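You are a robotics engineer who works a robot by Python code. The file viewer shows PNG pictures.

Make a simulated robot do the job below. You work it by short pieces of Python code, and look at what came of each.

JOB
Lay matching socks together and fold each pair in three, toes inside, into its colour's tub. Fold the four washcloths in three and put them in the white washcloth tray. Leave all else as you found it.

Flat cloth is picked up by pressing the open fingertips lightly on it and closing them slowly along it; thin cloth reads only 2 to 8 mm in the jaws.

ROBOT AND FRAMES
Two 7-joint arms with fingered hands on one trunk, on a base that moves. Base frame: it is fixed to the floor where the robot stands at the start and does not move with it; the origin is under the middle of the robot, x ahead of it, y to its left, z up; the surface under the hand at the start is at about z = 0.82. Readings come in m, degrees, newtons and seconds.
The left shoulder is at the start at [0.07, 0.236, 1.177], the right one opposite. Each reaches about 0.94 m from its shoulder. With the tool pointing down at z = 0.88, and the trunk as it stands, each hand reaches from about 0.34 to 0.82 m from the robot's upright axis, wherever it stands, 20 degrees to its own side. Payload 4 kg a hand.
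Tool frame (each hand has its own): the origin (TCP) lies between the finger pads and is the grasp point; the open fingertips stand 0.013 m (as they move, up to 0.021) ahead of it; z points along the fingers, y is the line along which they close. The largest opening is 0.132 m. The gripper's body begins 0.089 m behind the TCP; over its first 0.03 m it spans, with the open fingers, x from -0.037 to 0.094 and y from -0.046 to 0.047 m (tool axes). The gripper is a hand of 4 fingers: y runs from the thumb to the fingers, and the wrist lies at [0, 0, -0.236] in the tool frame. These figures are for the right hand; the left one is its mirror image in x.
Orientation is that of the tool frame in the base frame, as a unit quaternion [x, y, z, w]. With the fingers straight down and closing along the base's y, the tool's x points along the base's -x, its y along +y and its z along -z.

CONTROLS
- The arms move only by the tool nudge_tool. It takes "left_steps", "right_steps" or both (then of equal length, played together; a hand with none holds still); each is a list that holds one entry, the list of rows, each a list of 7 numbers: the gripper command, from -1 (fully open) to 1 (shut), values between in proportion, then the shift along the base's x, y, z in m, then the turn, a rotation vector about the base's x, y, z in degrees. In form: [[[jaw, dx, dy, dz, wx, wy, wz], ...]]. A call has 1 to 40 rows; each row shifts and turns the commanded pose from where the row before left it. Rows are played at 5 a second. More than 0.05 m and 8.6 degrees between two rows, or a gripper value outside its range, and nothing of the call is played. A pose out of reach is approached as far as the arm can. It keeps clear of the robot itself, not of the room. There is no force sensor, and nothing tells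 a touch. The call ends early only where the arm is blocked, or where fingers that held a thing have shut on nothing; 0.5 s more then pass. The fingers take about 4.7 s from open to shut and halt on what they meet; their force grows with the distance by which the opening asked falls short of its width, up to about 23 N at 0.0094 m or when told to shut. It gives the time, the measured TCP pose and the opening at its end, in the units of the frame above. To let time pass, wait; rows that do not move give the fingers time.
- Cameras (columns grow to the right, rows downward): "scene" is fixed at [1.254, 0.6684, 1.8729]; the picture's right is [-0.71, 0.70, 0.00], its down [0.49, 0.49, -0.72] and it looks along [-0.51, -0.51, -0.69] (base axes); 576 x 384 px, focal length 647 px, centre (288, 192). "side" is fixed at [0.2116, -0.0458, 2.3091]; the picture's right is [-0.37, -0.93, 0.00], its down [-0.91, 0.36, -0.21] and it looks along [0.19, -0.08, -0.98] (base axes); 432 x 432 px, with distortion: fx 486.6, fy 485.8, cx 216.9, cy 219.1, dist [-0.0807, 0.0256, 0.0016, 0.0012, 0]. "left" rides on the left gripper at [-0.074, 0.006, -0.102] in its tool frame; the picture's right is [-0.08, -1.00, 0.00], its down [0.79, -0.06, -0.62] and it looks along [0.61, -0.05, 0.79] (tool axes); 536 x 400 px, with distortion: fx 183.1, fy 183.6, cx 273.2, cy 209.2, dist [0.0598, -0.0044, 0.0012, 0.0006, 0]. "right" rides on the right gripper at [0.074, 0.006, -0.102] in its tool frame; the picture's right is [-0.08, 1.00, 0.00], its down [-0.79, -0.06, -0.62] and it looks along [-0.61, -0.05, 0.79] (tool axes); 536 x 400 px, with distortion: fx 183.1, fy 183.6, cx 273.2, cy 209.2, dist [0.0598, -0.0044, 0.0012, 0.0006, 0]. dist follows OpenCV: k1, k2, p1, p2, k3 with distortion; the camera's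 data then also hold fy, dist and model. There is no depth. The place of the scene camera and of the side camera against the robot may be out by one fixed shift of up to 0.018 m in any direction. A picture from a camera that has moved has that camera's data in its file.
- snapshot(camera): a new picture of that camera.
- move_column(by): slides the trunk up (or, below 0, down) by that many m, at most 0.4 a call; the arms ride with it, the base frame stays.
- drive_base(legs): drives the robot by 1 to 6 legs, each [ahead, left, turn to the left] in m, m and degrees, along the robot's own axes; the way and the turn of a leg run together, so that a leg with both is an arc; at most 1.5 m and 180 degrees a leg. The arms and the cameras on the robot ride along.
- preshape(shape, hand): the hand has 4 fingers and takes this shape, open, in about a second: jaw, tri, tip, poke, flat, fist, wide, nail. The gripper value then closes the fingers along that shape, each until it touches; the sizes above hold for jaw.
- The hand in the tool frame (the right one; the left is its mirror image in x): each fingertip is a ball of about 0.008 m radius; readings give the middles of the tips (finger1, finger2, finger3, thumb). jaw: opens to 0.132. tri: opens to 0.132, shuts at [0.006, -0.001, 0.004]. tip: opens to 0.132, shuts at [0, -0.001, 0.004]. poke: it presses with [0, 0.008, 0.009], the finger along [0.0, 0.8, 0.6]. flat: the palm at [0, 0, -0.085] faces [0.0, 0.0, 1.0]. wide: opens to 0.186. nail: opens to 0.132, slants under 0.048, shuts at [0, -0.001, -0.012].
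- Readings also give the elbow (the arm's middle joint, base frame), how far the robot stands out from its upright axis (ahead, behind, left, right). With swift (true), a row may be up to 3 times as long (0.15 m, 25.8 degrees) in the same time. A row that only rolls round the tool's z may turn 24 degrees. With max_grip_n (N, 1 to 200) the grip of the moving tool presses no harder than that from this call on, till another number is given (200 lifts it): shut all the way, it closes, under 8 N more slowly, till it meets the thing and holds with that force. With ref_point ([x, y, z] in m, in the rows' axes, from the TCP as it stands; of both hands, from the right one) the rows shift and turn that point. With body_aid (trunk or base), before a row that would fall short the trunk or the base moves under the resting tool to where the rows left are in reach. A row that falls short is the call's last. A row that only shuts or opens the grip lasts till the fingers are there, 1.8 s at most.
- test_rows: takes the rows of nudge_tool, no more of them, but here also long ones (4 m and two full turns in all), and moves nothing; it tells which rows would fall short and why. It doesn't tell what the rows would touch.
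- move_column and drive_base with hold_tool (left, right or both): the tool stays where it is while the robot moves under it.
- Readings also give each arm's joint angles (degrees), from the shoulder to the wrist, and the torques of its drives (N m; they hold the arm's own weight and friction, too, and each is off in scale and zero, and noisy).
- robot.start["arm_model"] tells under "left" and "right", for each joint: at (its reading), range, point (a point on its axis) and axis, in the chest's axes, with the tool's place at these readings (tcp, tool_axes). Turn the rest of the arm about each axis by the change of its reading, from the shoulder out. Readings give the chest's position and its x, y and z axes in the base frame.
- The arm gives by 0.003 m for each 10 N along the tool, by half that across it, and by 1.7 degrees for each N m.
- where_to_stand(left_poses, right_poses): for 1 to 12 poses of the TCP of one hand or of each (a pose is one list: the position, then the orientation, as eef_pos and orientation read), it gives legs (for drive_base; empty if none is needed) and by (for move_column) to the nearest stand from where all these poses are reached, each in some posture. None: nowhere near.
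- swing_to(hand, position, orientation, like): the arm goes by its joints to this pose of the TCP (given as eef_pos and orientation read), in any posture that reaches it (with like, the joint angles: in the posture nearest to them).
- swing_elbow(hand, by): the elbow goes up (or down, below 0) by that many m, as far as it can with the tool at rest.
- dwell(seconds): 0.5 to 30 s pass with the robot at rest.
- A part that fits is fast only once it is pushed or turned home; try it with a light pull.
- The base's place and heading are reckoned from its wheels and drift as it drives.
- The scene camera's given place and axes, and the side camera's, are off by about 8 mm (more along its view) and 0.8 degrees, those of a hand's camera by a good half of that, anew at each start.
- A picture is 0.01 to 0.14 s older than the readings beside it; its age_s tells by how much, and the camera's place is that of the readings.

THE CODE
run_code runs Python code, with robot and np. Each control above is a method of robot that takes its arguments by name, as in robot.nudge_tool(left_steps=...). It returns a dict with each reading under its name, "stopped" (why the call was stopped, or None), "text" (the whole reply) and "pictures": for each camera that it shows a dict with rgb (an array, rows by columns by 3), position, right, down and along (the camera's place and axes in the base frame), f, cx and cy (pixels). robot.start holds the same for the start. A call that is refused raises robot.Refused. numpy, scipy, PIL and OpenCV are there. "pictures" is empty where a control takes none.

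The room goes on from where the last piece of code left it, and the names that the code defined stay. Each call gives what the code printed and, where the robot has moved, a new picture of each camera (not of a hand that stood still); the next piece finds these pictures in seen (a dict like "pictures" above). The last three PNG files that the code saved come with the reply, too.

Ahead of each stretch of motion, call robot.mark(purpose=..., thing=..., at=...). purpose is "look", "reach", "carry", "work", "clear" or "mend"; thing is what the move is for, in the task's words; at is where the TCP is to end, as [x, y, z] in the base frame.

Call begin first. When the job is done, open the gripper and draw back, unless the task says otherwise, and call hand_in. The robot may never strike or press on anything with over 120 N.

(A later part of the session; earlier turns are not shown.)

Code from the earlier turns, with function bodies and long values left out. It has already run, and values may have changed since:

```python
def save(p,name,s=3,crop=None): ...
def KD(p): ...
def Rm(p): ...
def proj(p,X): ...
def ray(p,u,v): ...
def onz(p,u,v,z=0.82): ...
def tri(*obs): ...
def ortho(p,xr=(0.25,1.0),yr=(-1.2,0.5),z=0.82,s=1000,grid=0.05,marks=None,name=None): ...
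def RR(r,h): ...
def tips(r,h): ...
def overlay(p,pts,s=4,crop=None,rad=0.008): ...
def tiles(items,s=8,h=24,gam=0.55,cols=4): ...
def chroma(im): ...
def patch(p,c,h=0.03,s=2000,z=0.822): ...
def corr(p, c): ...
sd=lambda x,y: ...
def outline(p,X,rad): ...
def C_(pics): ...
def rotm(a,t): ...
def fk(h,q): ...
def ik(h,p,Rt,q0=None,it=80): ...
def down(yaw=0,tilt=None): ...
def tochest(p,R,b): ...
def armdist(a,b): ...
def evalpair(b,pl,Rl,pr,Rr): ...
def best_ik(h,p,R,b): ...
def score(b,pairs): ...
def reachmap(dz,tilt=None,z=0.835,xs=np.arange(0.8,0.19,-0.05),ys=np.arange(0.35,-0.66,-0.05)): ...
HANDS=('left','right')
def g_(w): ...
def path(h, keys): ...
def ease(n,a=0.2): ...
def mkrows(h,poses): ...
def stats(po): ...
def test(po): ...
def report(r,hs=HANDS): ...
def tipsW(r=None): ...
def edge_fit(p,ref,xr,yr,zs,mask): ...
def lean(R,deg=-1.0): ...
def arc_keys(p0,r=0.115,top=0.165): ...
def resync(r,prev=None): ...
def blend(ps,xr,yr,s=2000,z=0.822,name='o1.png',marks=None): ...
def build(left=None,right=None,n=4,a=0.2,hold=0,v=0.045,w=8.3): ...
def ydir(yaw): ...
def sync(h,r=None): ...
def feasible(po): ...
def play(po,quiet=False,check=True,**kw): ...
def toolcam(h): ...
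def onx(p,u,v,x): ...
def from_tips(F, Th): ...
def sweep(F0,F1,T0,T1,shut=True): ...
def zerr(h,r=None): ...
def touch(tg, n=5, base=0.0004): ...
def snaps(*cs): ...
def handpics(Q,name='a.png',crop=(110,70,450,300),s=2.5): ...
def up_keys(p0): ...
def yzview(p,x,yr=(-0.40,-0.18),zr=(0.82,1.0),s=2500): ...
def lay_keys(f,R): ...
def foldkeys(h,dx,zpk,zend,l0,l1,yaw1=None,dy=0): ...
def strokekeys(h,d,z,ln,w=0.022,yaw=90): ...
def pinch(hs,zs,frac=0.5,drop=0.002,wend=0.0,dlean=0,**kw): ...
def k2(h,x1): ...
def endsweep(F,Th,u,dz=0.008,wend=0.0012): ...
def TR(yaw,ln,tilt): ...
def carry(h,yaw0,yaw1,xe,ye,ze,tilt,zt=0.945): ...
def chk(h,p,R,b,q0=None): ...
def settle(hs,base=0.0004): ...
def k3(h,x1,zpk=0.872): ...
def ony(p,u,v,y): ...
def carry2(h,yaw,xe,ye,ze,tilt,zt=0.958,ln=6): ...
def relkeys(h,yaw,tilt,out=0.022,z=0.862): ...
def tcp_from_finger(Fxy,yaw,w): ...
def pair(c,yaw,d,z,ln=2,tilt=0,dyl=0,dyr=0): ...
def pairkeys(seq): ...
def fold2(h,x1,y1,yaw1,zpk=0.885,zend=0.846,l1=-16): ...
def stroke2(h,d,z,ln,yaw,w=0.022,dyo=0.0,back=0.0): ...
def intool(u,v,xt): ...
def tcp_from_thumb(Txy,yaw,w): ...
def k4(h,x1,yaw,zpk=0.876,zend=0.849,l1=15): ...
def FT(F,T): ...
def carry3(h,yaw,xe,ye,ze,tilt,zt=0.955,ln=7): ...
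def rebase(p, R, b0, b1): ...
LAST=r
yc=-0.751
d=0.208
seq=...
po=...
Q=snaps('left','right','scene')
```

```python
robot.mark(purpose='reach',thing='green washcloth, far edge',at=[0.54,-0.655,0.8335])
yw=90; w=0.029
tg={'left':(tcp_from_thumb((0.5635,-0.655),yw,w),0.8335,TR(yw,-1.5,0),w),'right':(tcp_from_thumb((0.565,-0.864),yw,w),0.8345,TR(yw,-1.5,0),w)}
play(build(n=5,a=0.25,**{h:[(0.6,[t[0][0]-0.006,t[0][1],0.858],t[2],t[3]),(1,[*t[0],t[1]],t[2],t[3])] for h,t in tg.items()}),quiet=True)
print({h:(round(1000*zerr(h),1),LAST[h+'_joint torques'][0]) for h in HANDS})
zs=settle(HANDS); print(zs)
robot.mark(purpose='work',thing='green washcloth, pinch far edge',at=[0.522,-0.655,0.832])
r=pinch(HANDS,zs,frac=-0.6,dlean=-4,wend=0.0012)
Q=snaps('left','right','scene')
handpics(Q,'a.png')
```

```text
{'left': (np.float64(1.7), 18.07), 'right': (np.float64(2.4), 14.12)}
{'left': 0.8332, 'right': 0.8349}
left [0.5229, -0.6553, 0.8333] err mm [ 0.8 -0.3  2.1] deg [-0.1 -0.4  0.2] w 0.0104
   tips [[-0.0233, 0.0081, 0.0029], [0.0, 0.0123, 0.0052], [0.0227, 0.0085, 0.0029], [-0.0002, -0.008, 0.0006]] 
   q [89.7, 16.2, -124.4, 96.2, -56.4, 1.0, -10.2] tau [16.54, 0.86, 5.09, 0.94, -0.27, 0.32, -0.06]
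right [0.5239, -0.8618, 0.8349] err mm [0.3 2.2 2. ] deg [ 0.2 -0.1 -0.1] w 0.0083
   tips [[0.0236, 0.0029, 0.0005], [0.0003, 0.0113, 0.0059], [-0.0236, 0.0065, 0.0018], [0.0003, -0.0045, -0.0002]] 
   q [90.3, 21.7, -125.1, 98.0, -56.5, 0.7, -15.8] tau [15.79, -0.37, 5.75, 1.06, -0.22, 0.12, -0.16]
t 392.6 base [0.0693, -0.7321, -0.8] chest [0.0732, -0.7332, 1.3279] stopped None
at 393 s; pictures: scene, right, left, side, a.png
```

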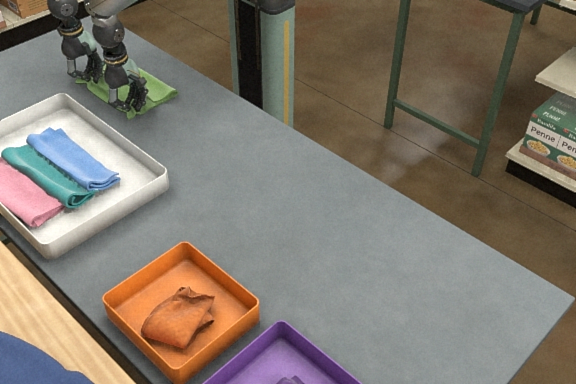

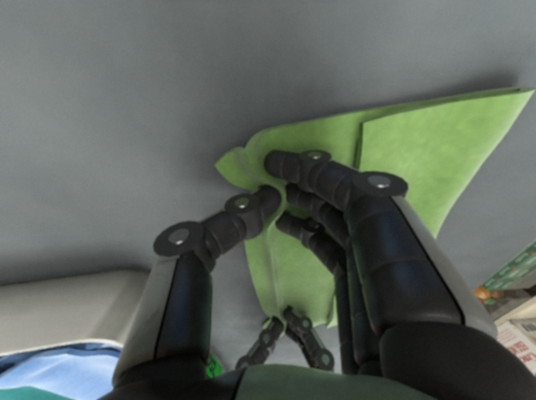

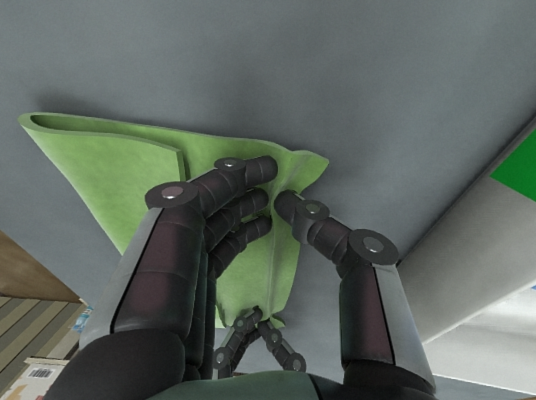

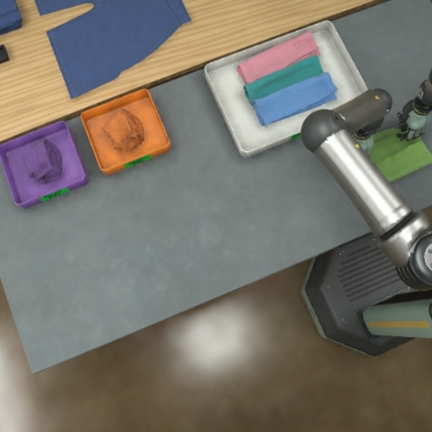

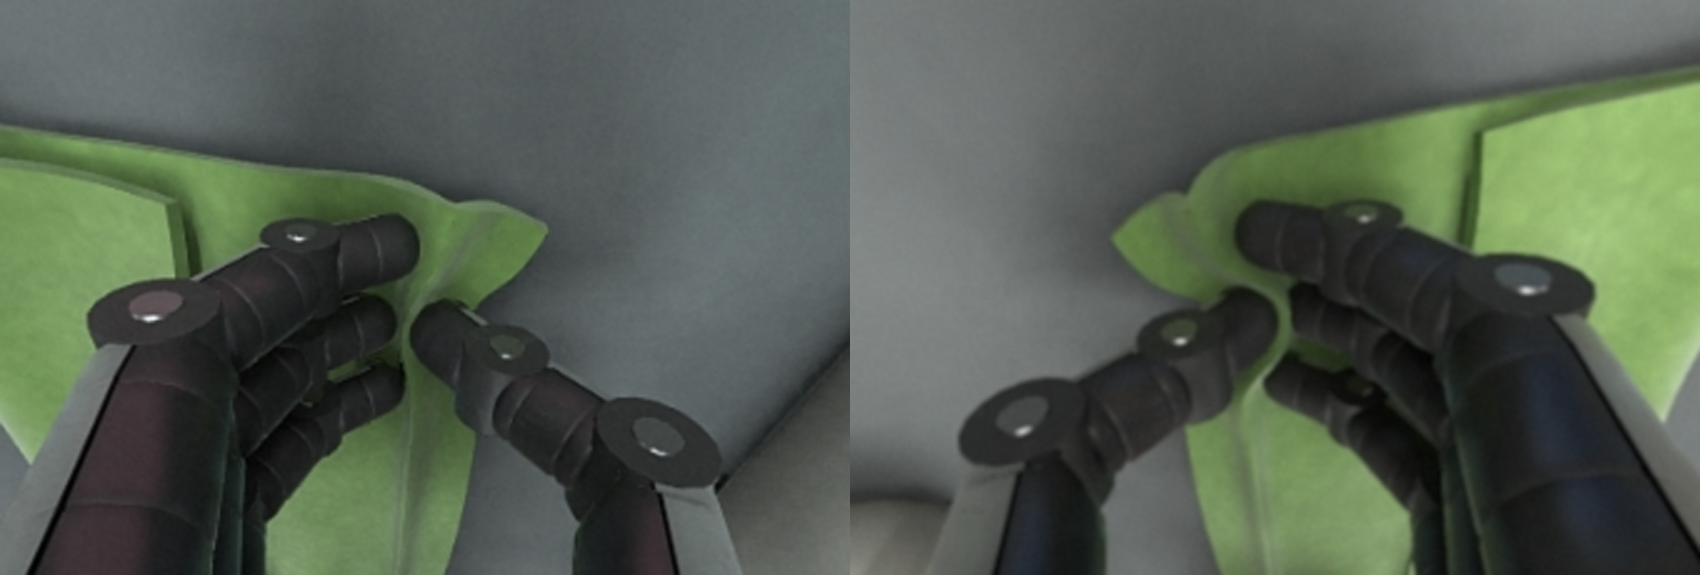

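```python
robot.mark(purpose='work',thing='green washcloth, second fold',at=[0.422,-0.655,0.849])
r=play(build(n=9,a=0.2,left=k4('left',0.422,yw,zpk=0.88,zend=0.850),right=k4('right',0.423,yw,zpk=0.881,zend=0.851)),quiet=True)
Q=snaps('left','right'); handpics(Q,'b.png')
robot.mark(purpose='reach',thing='green washcloth, strip ends',at=[0.425,-0.63,0.90])
ks={}
for h in HANDS:
    F=tips(LAST,h)[1].copy(); sg=1 if h=='left' else -1
    k1=FT(F+[-0.012,0,0.006],F+[0.022,0,0.020])
    k2_=FT(F+[-0.030,0,0.030],F+[0.028,0,0.048])
    ks[h]=[(0.22,*k1),(0.42,*k2_),(1,[0.425,-0.629 if h=='left' else -0.890,0.898],TR(90-sg*80,10,0),0.036)]
po=build(n=16,a=0.08,**ks); stats(po)
r=play(po)
Q=snaps('left','right','scene')
handpics(Q,'a.png',(60,60,480,330),2.2)
blend([Q['left'],Q['right']],(0.31,0.56),(-0.98,-0.54),2000,0.832,'o1.png',tipsW())
```

```text
left 18 rows, max step 0.010 m 8.3 deg
right 18 rows, max step 0.010 m 8.3 deg
left [0.4242, -0.6292, 0.8982] err mm [-0.8 -0.2  0.2] deg [-0.2 -0.2  0. ] w 0.0355
   tips [[-0.0225, 0.0257, 0.005], [-0.0003, 0.0263, 0.0056], [0.023, 0.0259, 0.0059], [-0.0003, -0.0282, 0.0049]] 
   q [97.2, 33.6, -127.0, 130.3, -49.5, -17.7, -81.8] tau [15.99, -0.25, 7.22, 2.01, 0.42, -0.03, -0.01]
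right [0.4243, -0.8886, 0.8984] err mm [-0.7  1.4  0.4] deg [ 0.3  0.2 -0. ] w 0.0353
   tips [[0.0234, 0.0257, 0.0049], [0.0003, 0.0256, 0.0057], [-0.0235, 0.0258, 0.0048], [0.0005, -0.0278, 0.0046]] 
   q [94.8, 44.2, -124.2, 130.8, -52.8, -16.7, -92.2] tau [13.32, -1.5, 7.16, 2.3, 0.29, -0.25, -0.11]
t 399.0 base [0.0692, -0.7321, -0.8] chest [0.0724, -0.7333, 1.3297] stopped None
at 399 s; pictures: scene, right, left, side, b.png, a.png, o1.png
```

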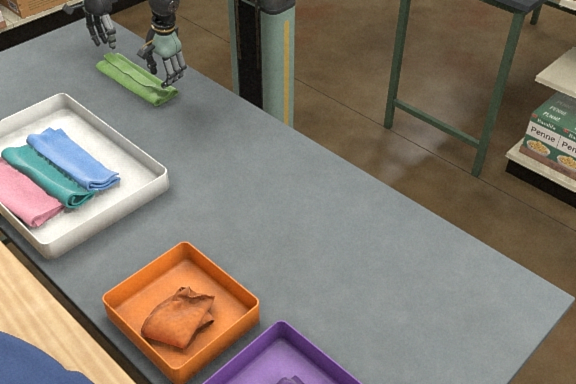

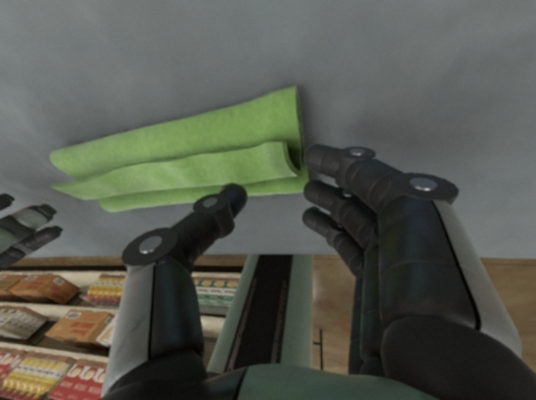

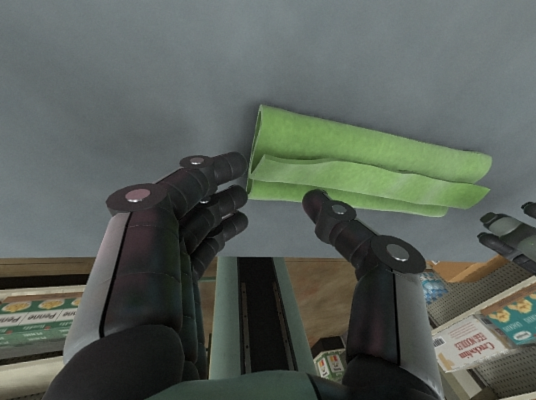

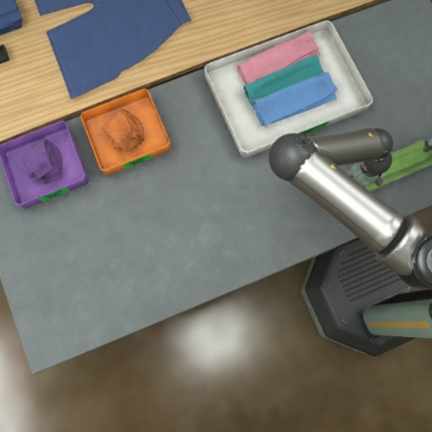

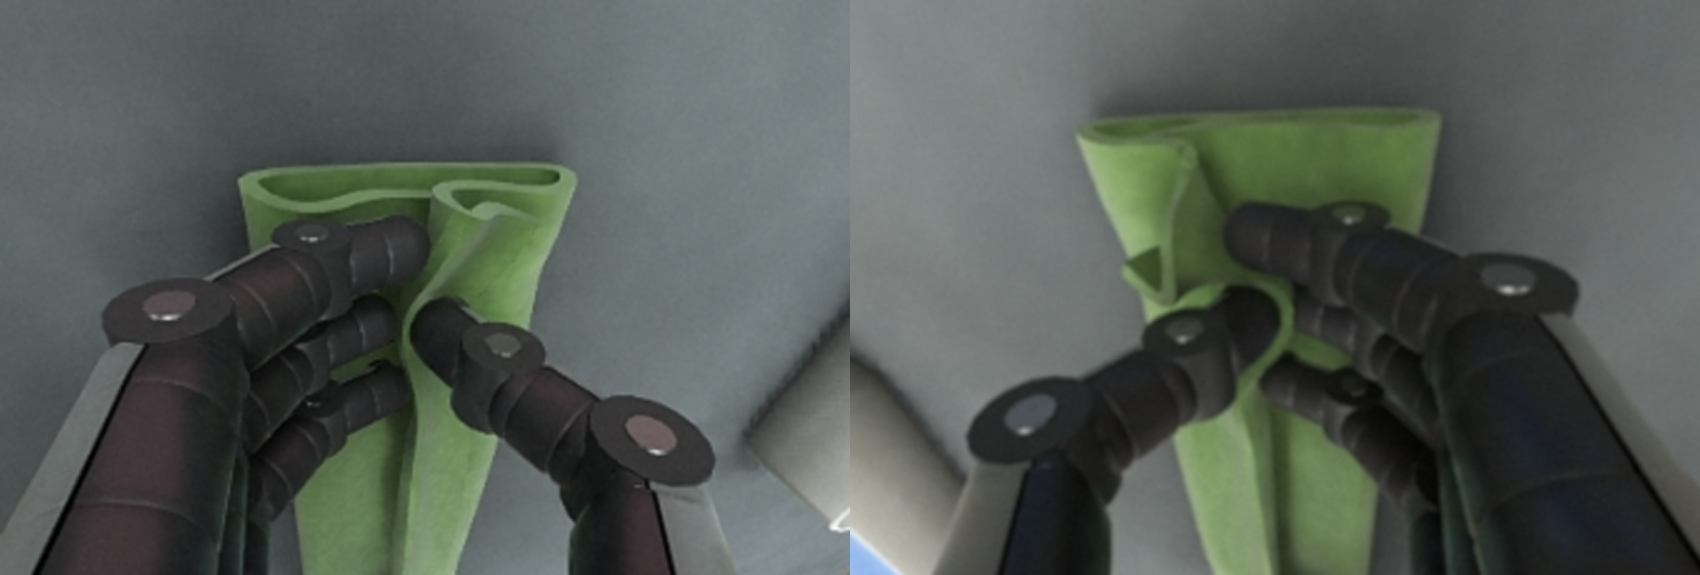

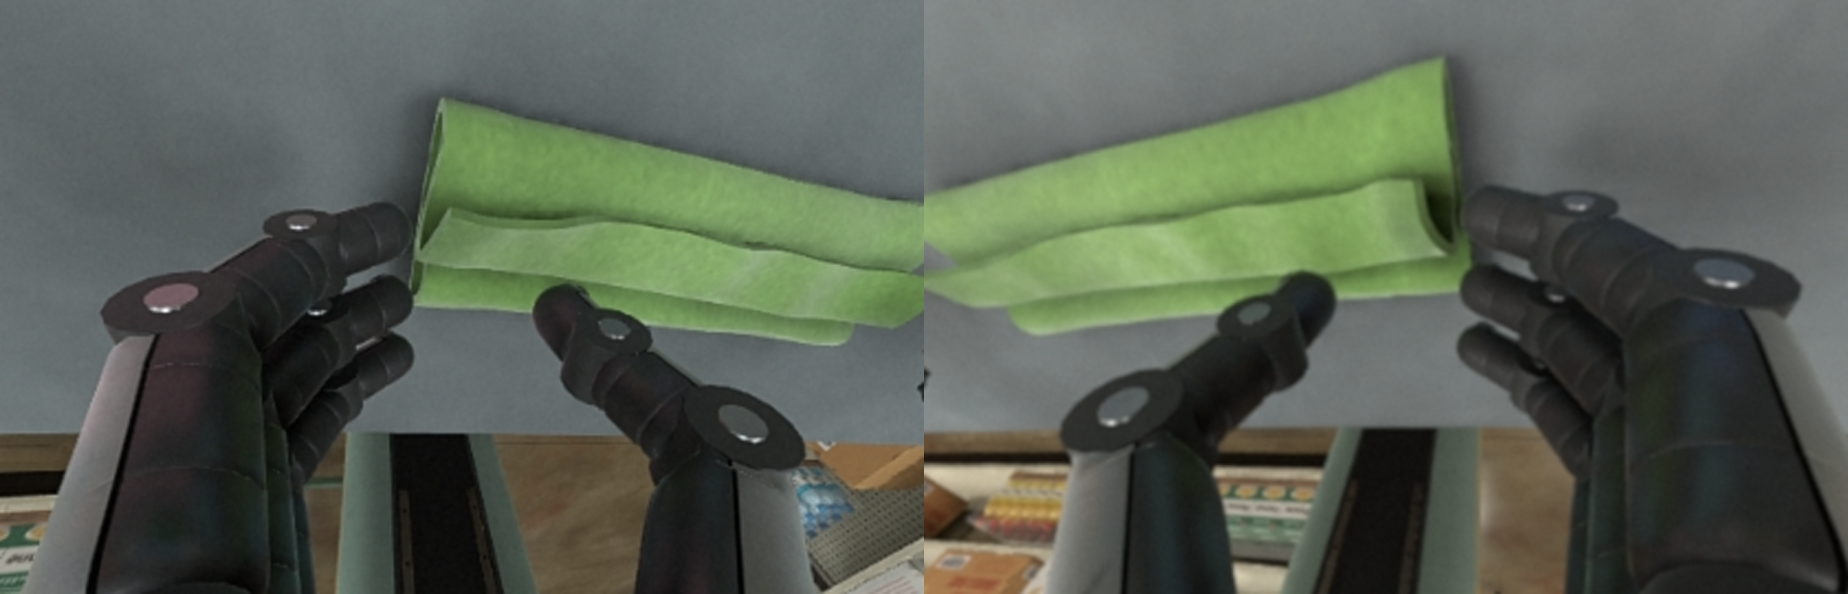

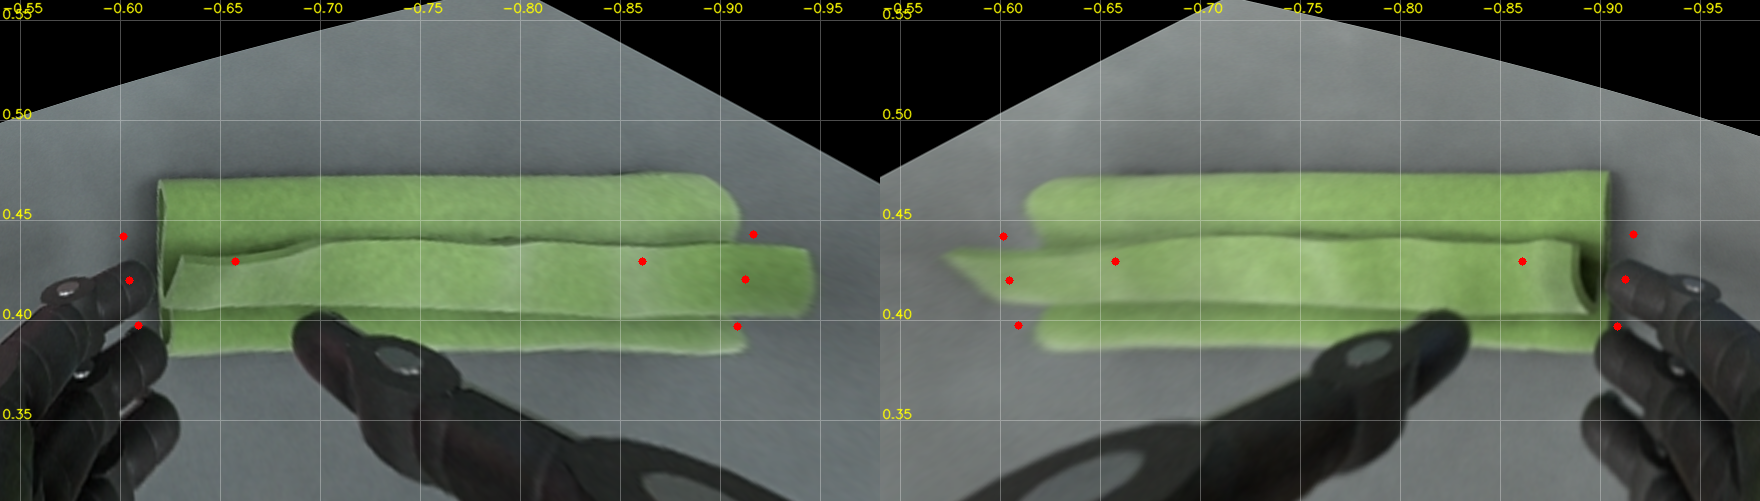

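```python
r=robot.dwell(seconds=2); LAST=r
Q=snaps('left','right','scene')
handpics(Q,'a.png',(60,60,480,330),2.2); save(Q['scene'],'b.png',10,(85,35,195,120))
```

```text
at 401 s; pictures: scene, side, a.png, b.png
```

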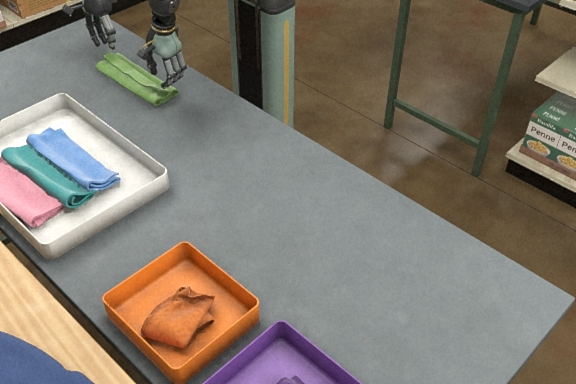

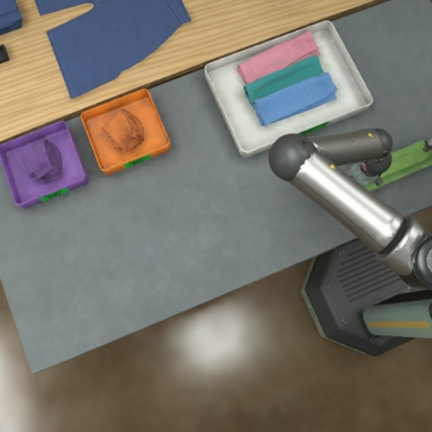

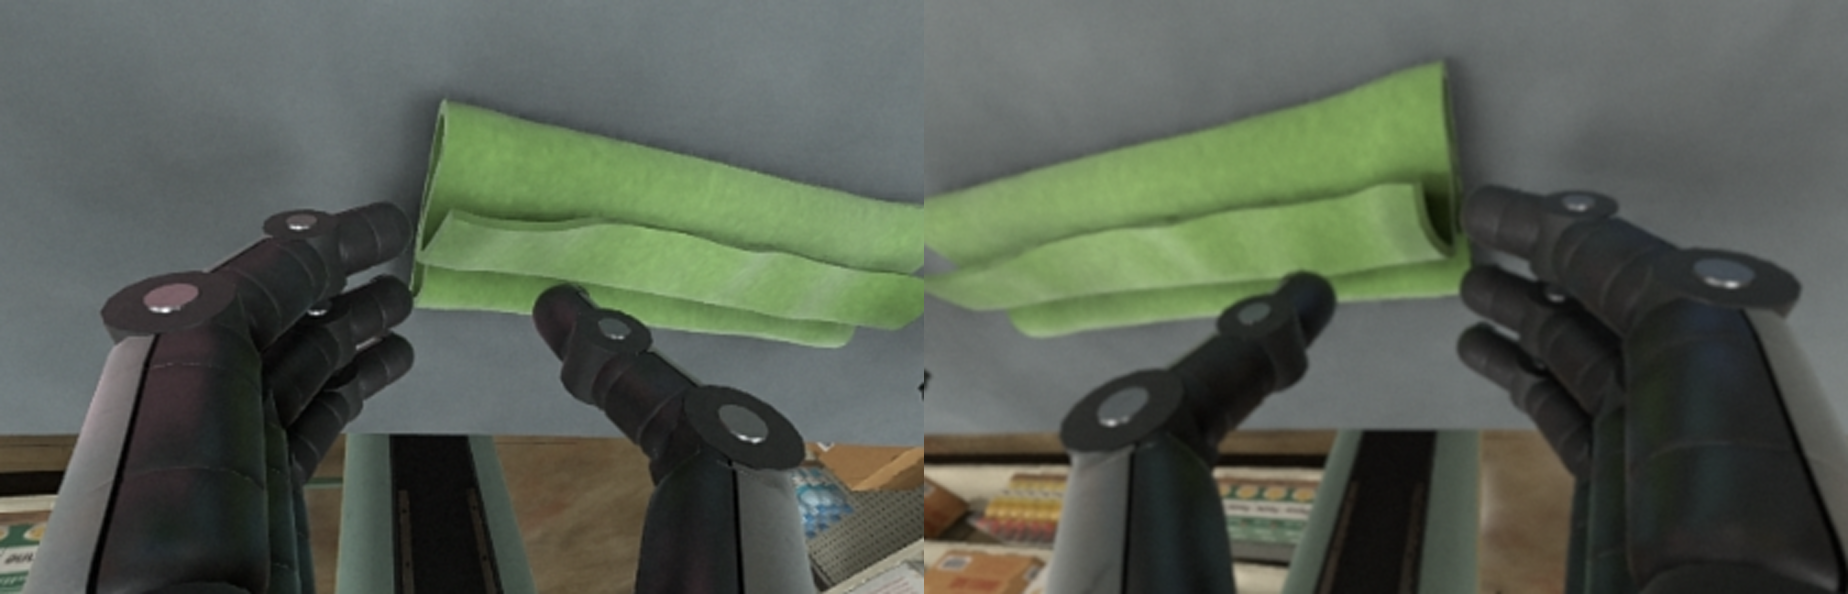

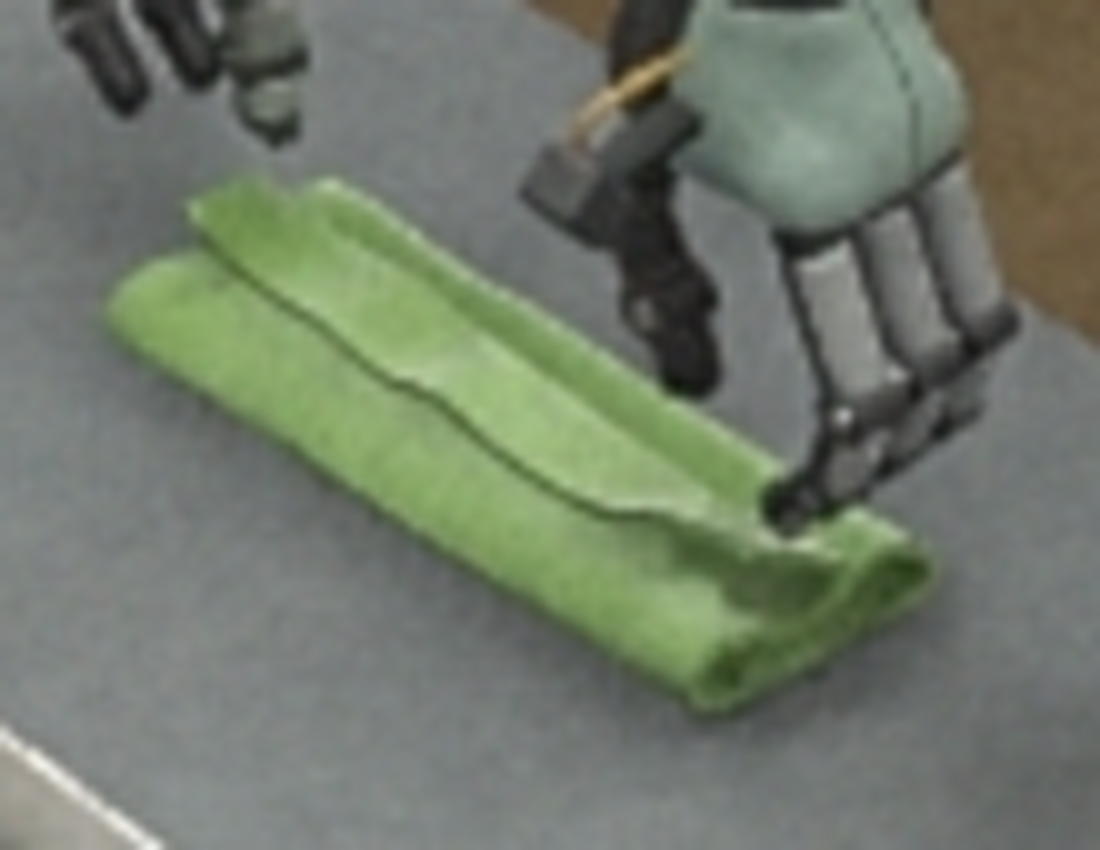

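```python
robot.mark(purpose='mend',thing='green washcloth, turned-back margin',at=[0.40,-0.62,0.865])
ks={}
for h,yT,sg in (('left',-0.644,1),('right',-0.879,-1)):
    dz=0 if h=='left' else 0.001
    K=lambda x,z:FT((x-0.003,yT+sg*0.052,z-0.008+dz),(x,yT,z+dz))
    ks[h]=[(0.2,*K(0.462,0.885)),(0.4,*K(0.466,0.852)),(0.48,*K(0.455,0.8495)),(0.78,*K(0.412,0.852)),(0.9,*K(0.396,0.856)),(1,*K(0.394,0.872))]
po=build(n=15,a=0.05,hold=1,**ks); stats(po)
r=play(po)
Q=snaps('left','right','scene')
handpics(Q,'a.png',(60,60,480,330),2.2)
blend([Q['left'],Q['right']],(0.31,0.56),(-0.98,-0.54),2000,0.832,'o1.png',tipsW()); save(Q['scene'],'b.png',10,(85,35,195,120))
```

```text
left 16 rows, max step 0.016 m 2.6 deg
right 16 rows, max step 0.017 m 2.6 deg
left [0.3919, -0.6164, 0.8718] err mm [-0.5  0.4 -0.2] deg [-0.5 -0.1  0.3] w 0.0348
   tips [[-0.0225, 0.0257, 0.005], [-0.0003, 0.0263, 0.0056], [0.023, 0.0259, 0.0059], [-0.0003, -0.0282, 0.0049]] 
   q [91.2, 33.2, -126.3, 131.3, -53.2, -22.7, -86.8] tau [15.48, 0.17, 6.49, 2.81, 0.33, 0.05, -0.11]
right [0.3924, -0.9053, 0.8727] err mm [-0.   0.9 -0.3] deg [ 0.3  0.2 -0.2] w 0.0347
   tips [[0.0234, 0.0257, 0.0049], [0.0003, 0.0256, 0.0057], [-0.0235, 0.0258, 0.0048], [0.0, -0.0272, 0.0035]] 
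   q [89.2, 45.0, -123.9, 132.1, -55.7, -21.9, -98.3] tau [13.12, -0.31, 6.84, 3.51, 0.3, -0.16, -0.13]
t 404.5 base [0.0692, -0.7321, -0.8] chest [0.0726, -0.7334, 1.3293] stopped None
at 404 s; pictures: scene, right, left, side, a.png, o1.png, b.png
```

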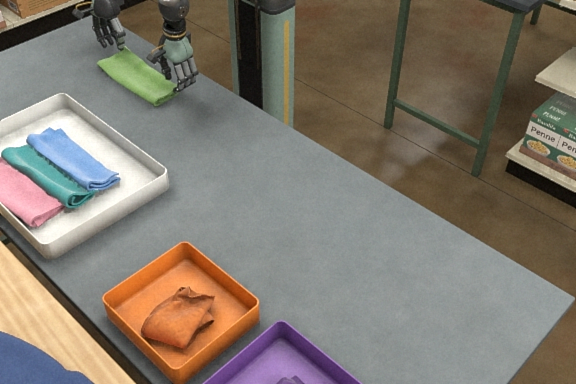

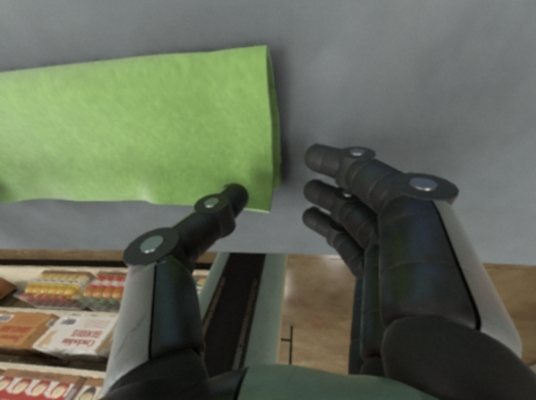

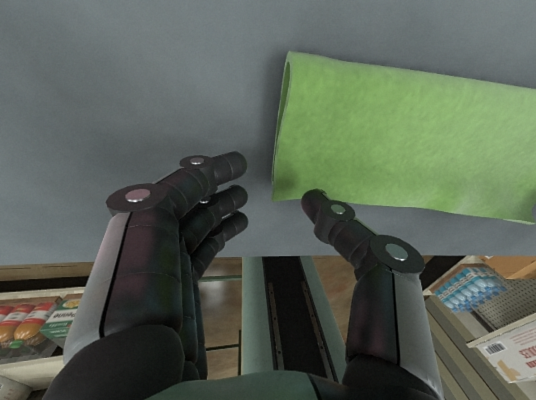

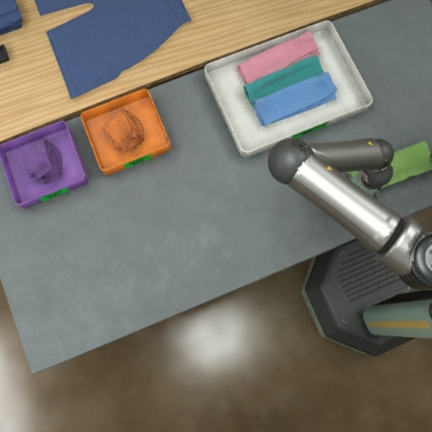

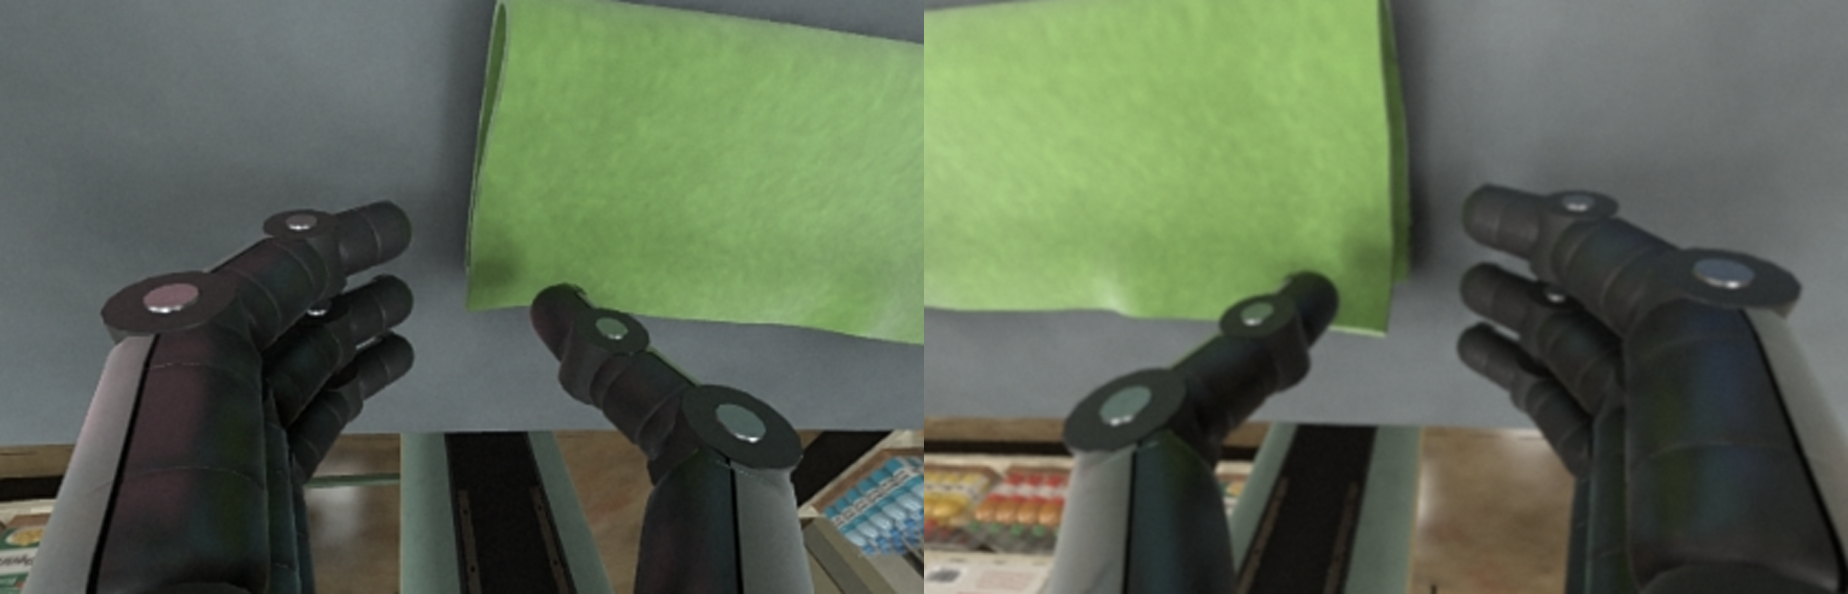

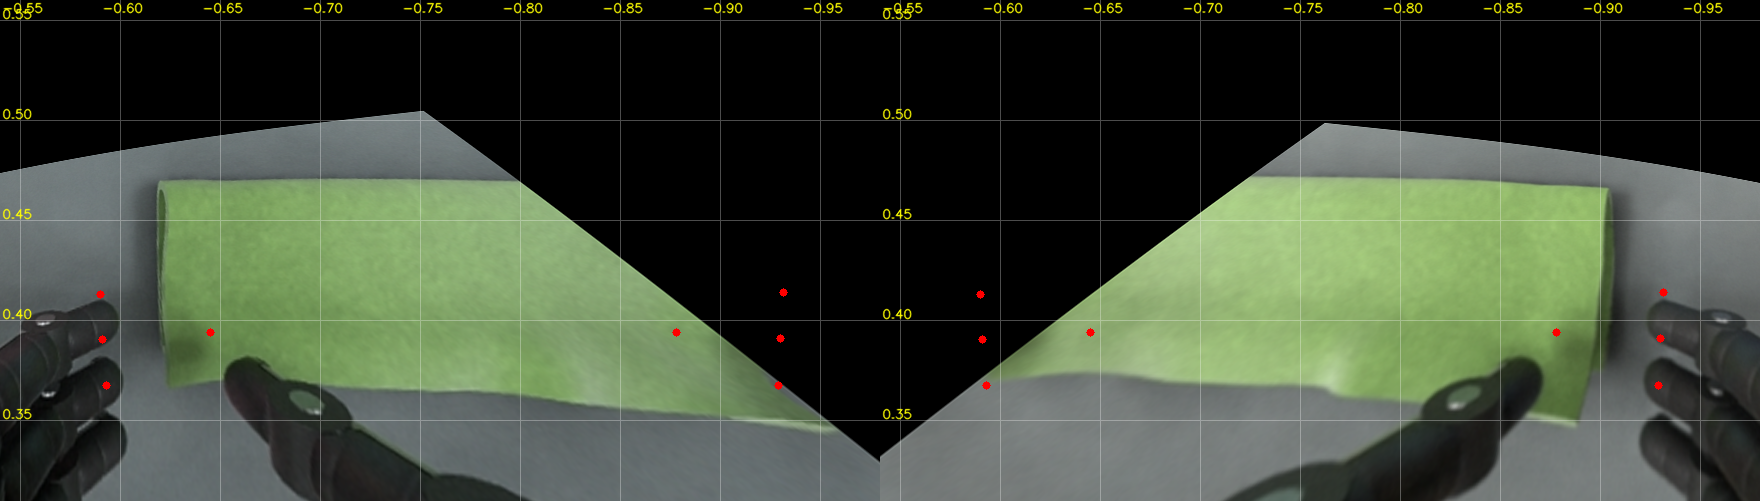

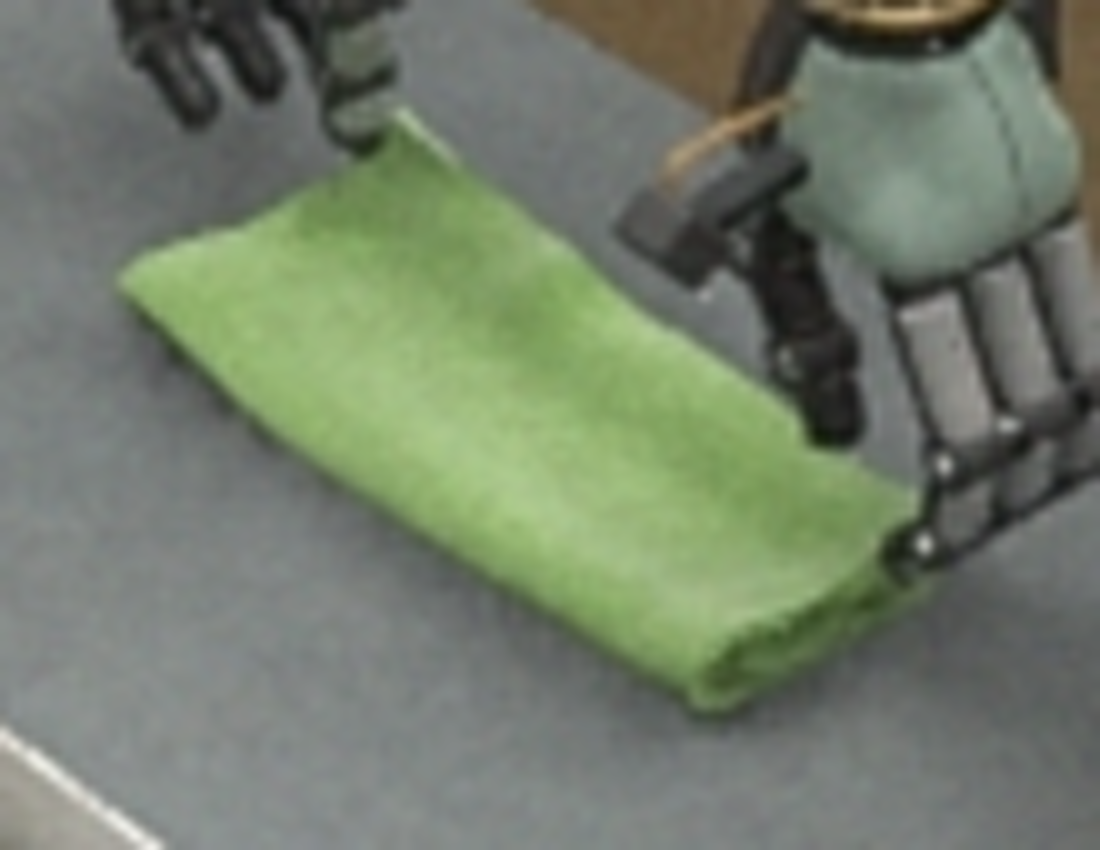

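```python
robot.mark(purpose='reach',thing='green washcloth, strip ends',at=[0.424,-0.632,0.835])
E={'left':(np.array([0.425,-0.6075,0.8255]),np.array([0.425,-0.6585,0.8365]),np.array([0,1.0])),
   'right':(np.array([0.421,-0.9185,0.8272]),np.array([0.421,-0.866,0.8382]),np.array([0,-1.0]))}
ks={}
for h,(F,T,u) in E.items():
    p,R,w=from_tips(F,T); ks[h]=[(0.55,p+[-0.002,0,0.026],R,w),(1,p,R,w)]
r=play(build(n=6,a=0.2,**ks),quiet=True); print({h:round(1000*zerr(h),1) for h in HANDS})
robot.mark(purpose='work',thing='green washcloth, clamp the ends',at=[0.425,-0.648,0.834])
r=play(build(n=9,a=0,hold=2,**{h:endsweep(*E[h]) for h in HANDS}))
Q=snaps('left','right','scene')
handpics(Q,'a.png')
```

```text
{'left': np.float64(1.6), 'right': np.float64(1.2)}
left [0.4239, -0.6467, 0.8338] err mm [-1.1  0.5  1.4] deg [-0.1  0.   0.2] w 0.0128
   tips [[-0.0228, 0.0097, 0.0021], [0.0001, 0.0127, 0.0035], [0.0232, 0.01, 0.0031], [-0.0004, -0.0101, 0.0014]] 
   q [83.0, 41.1, -125.8, 121.3, -35.2, -17.9, -112.4] tau [14.17, 1.07, 5.99, 2.75, 0.73, 0.06, -0.08]
right [0.4209, -0.8766, 0.836] err mm [-0.1  0.7  1.9] deg [ 0.2  0.2 -0.2] w 0.0085
   tips [[0.0223, 0.0061, 0.002], [-0.0001, 0.0138, 0.0053], [-0.0232, 0.0055, 0.0018], [-0.0001, -0.0051, 0.0003]] 
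   q [81.6, 50.9, -123.4, 122.1, -37.7, -14.6, -121.7] tau [10.88, 0.05, 5.32, 3.09, 0.65, -0.09, -0.16]
t 408.8 base [0.0692, -0.7321, -0.8] chest [0.0715, -0.7334, 1.3282] stopped None
at 409 s; pictures: scene, right, left, side, a.png
```

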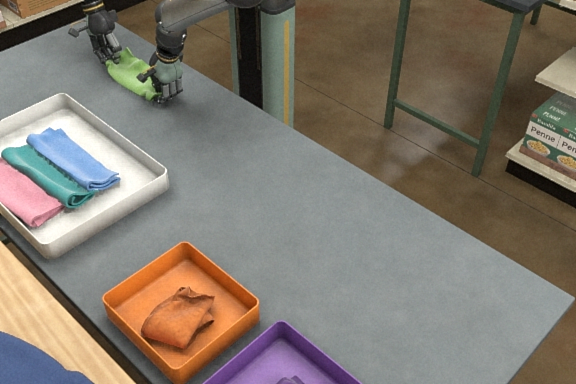

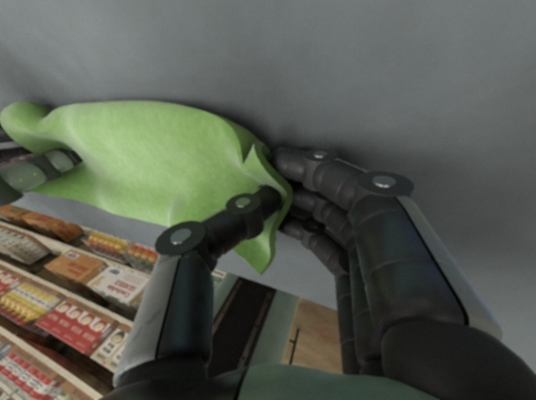

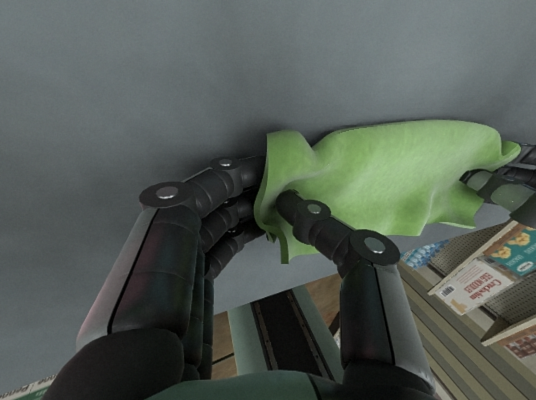

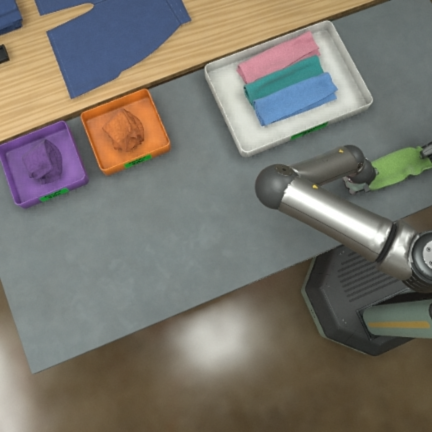

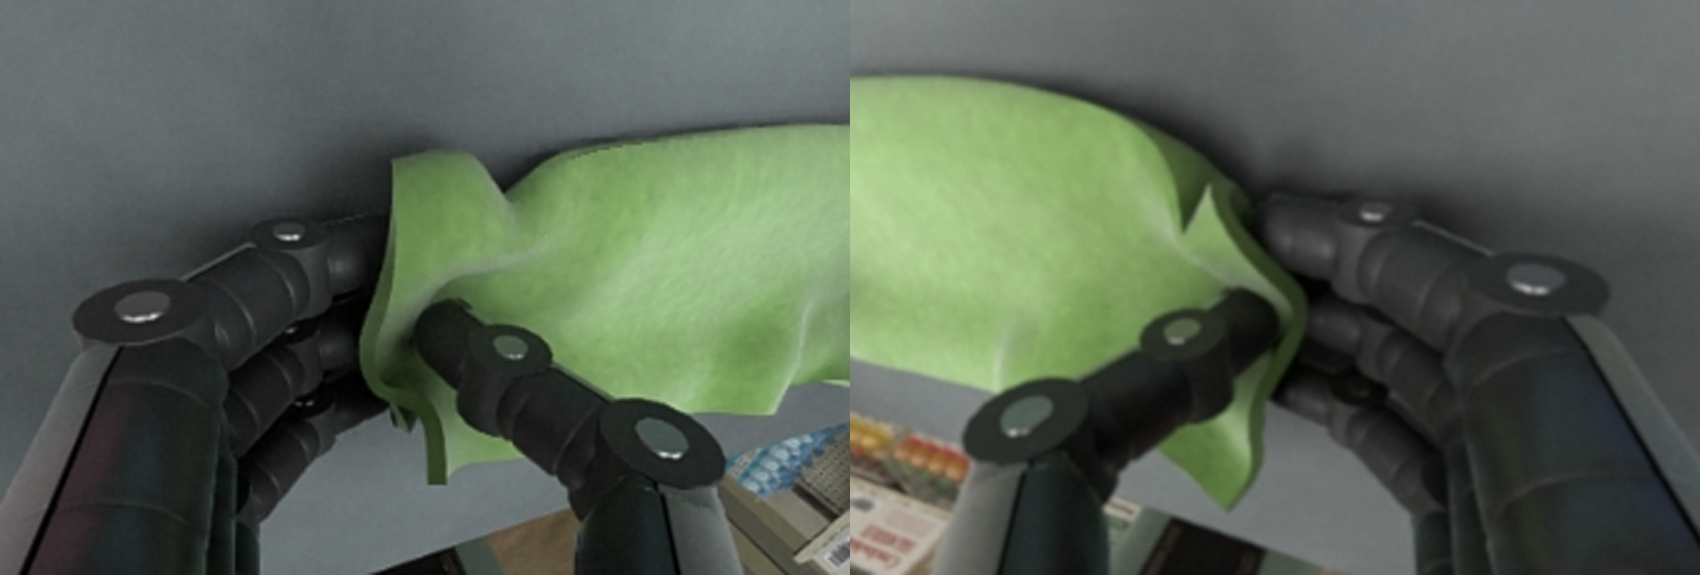

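```python
robot.mark(purpose='carry',thing='green washcloth to the white tray',at=[0.70,-0.455,0.86])
po=build(n=14,a=0.2,left=carry3('left',0,0.703,-0.455,0.94,3,zt=0.962),right=carry3('right',180,0.703,-0.686,0.941,3,zt=0.963))
r=play(po)
Q=snaps('left','right','scene','side')
handpics(Q,'a.png',(60,20,480,330),2.2); blend([Q['left'],Q['right']],(0.58,0.86),(-0.82,-0.32),1800,0.875,'o1.png',tipsW()); save(Q['scene'],'b.png',7,(0,60,180,230))
```

```text
left [0.7024, -0.4537, 0.9389] err mm [-0.6  1.3 -1.1] deg [-0.3 -0.2  0.1] w 0.0063
   tips [[-0.0234, 0.007, 0.0034], [0.0001, 0.0141, 0.006], [0.0229, 0.0058, 0.0026], [0.0003, -0.0072, 0.0012]] 
   q [101.0, 36.8, -126.2, 77.2, -55.0, 17.8, -136.1] tau [22.21, -0.38, 7.89, -1.8, 0.37, -0.01, -0.07]
right [0.7024, -0.6847, 0.9406] err mm [-0.6  1.3 -0.4] deg [-0.1  0.1  0.1] w 0.0052
   tips [[0.0232, 0.0008, 0.0008], [0.0001, 0.0143, 0.0061], [-0.023, 0.0037, 0.0019], [-0.0001, -0.0037, 0.0002]] 
   q [94.1, -5.4, -118.3, 55.0, -60.0, 19.7, -115.0] tau [21.7, 0.2, 6.28, -2.14, 0.41, -0.23, -0.19]
t 413.3 base [0.0693, -0.7321, -0.8] chest [0.0747, -0.7312, 1.3296] stopped None
at 413 s; pictures: scene, right, left, side, a.png, o1.png, b.png
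```

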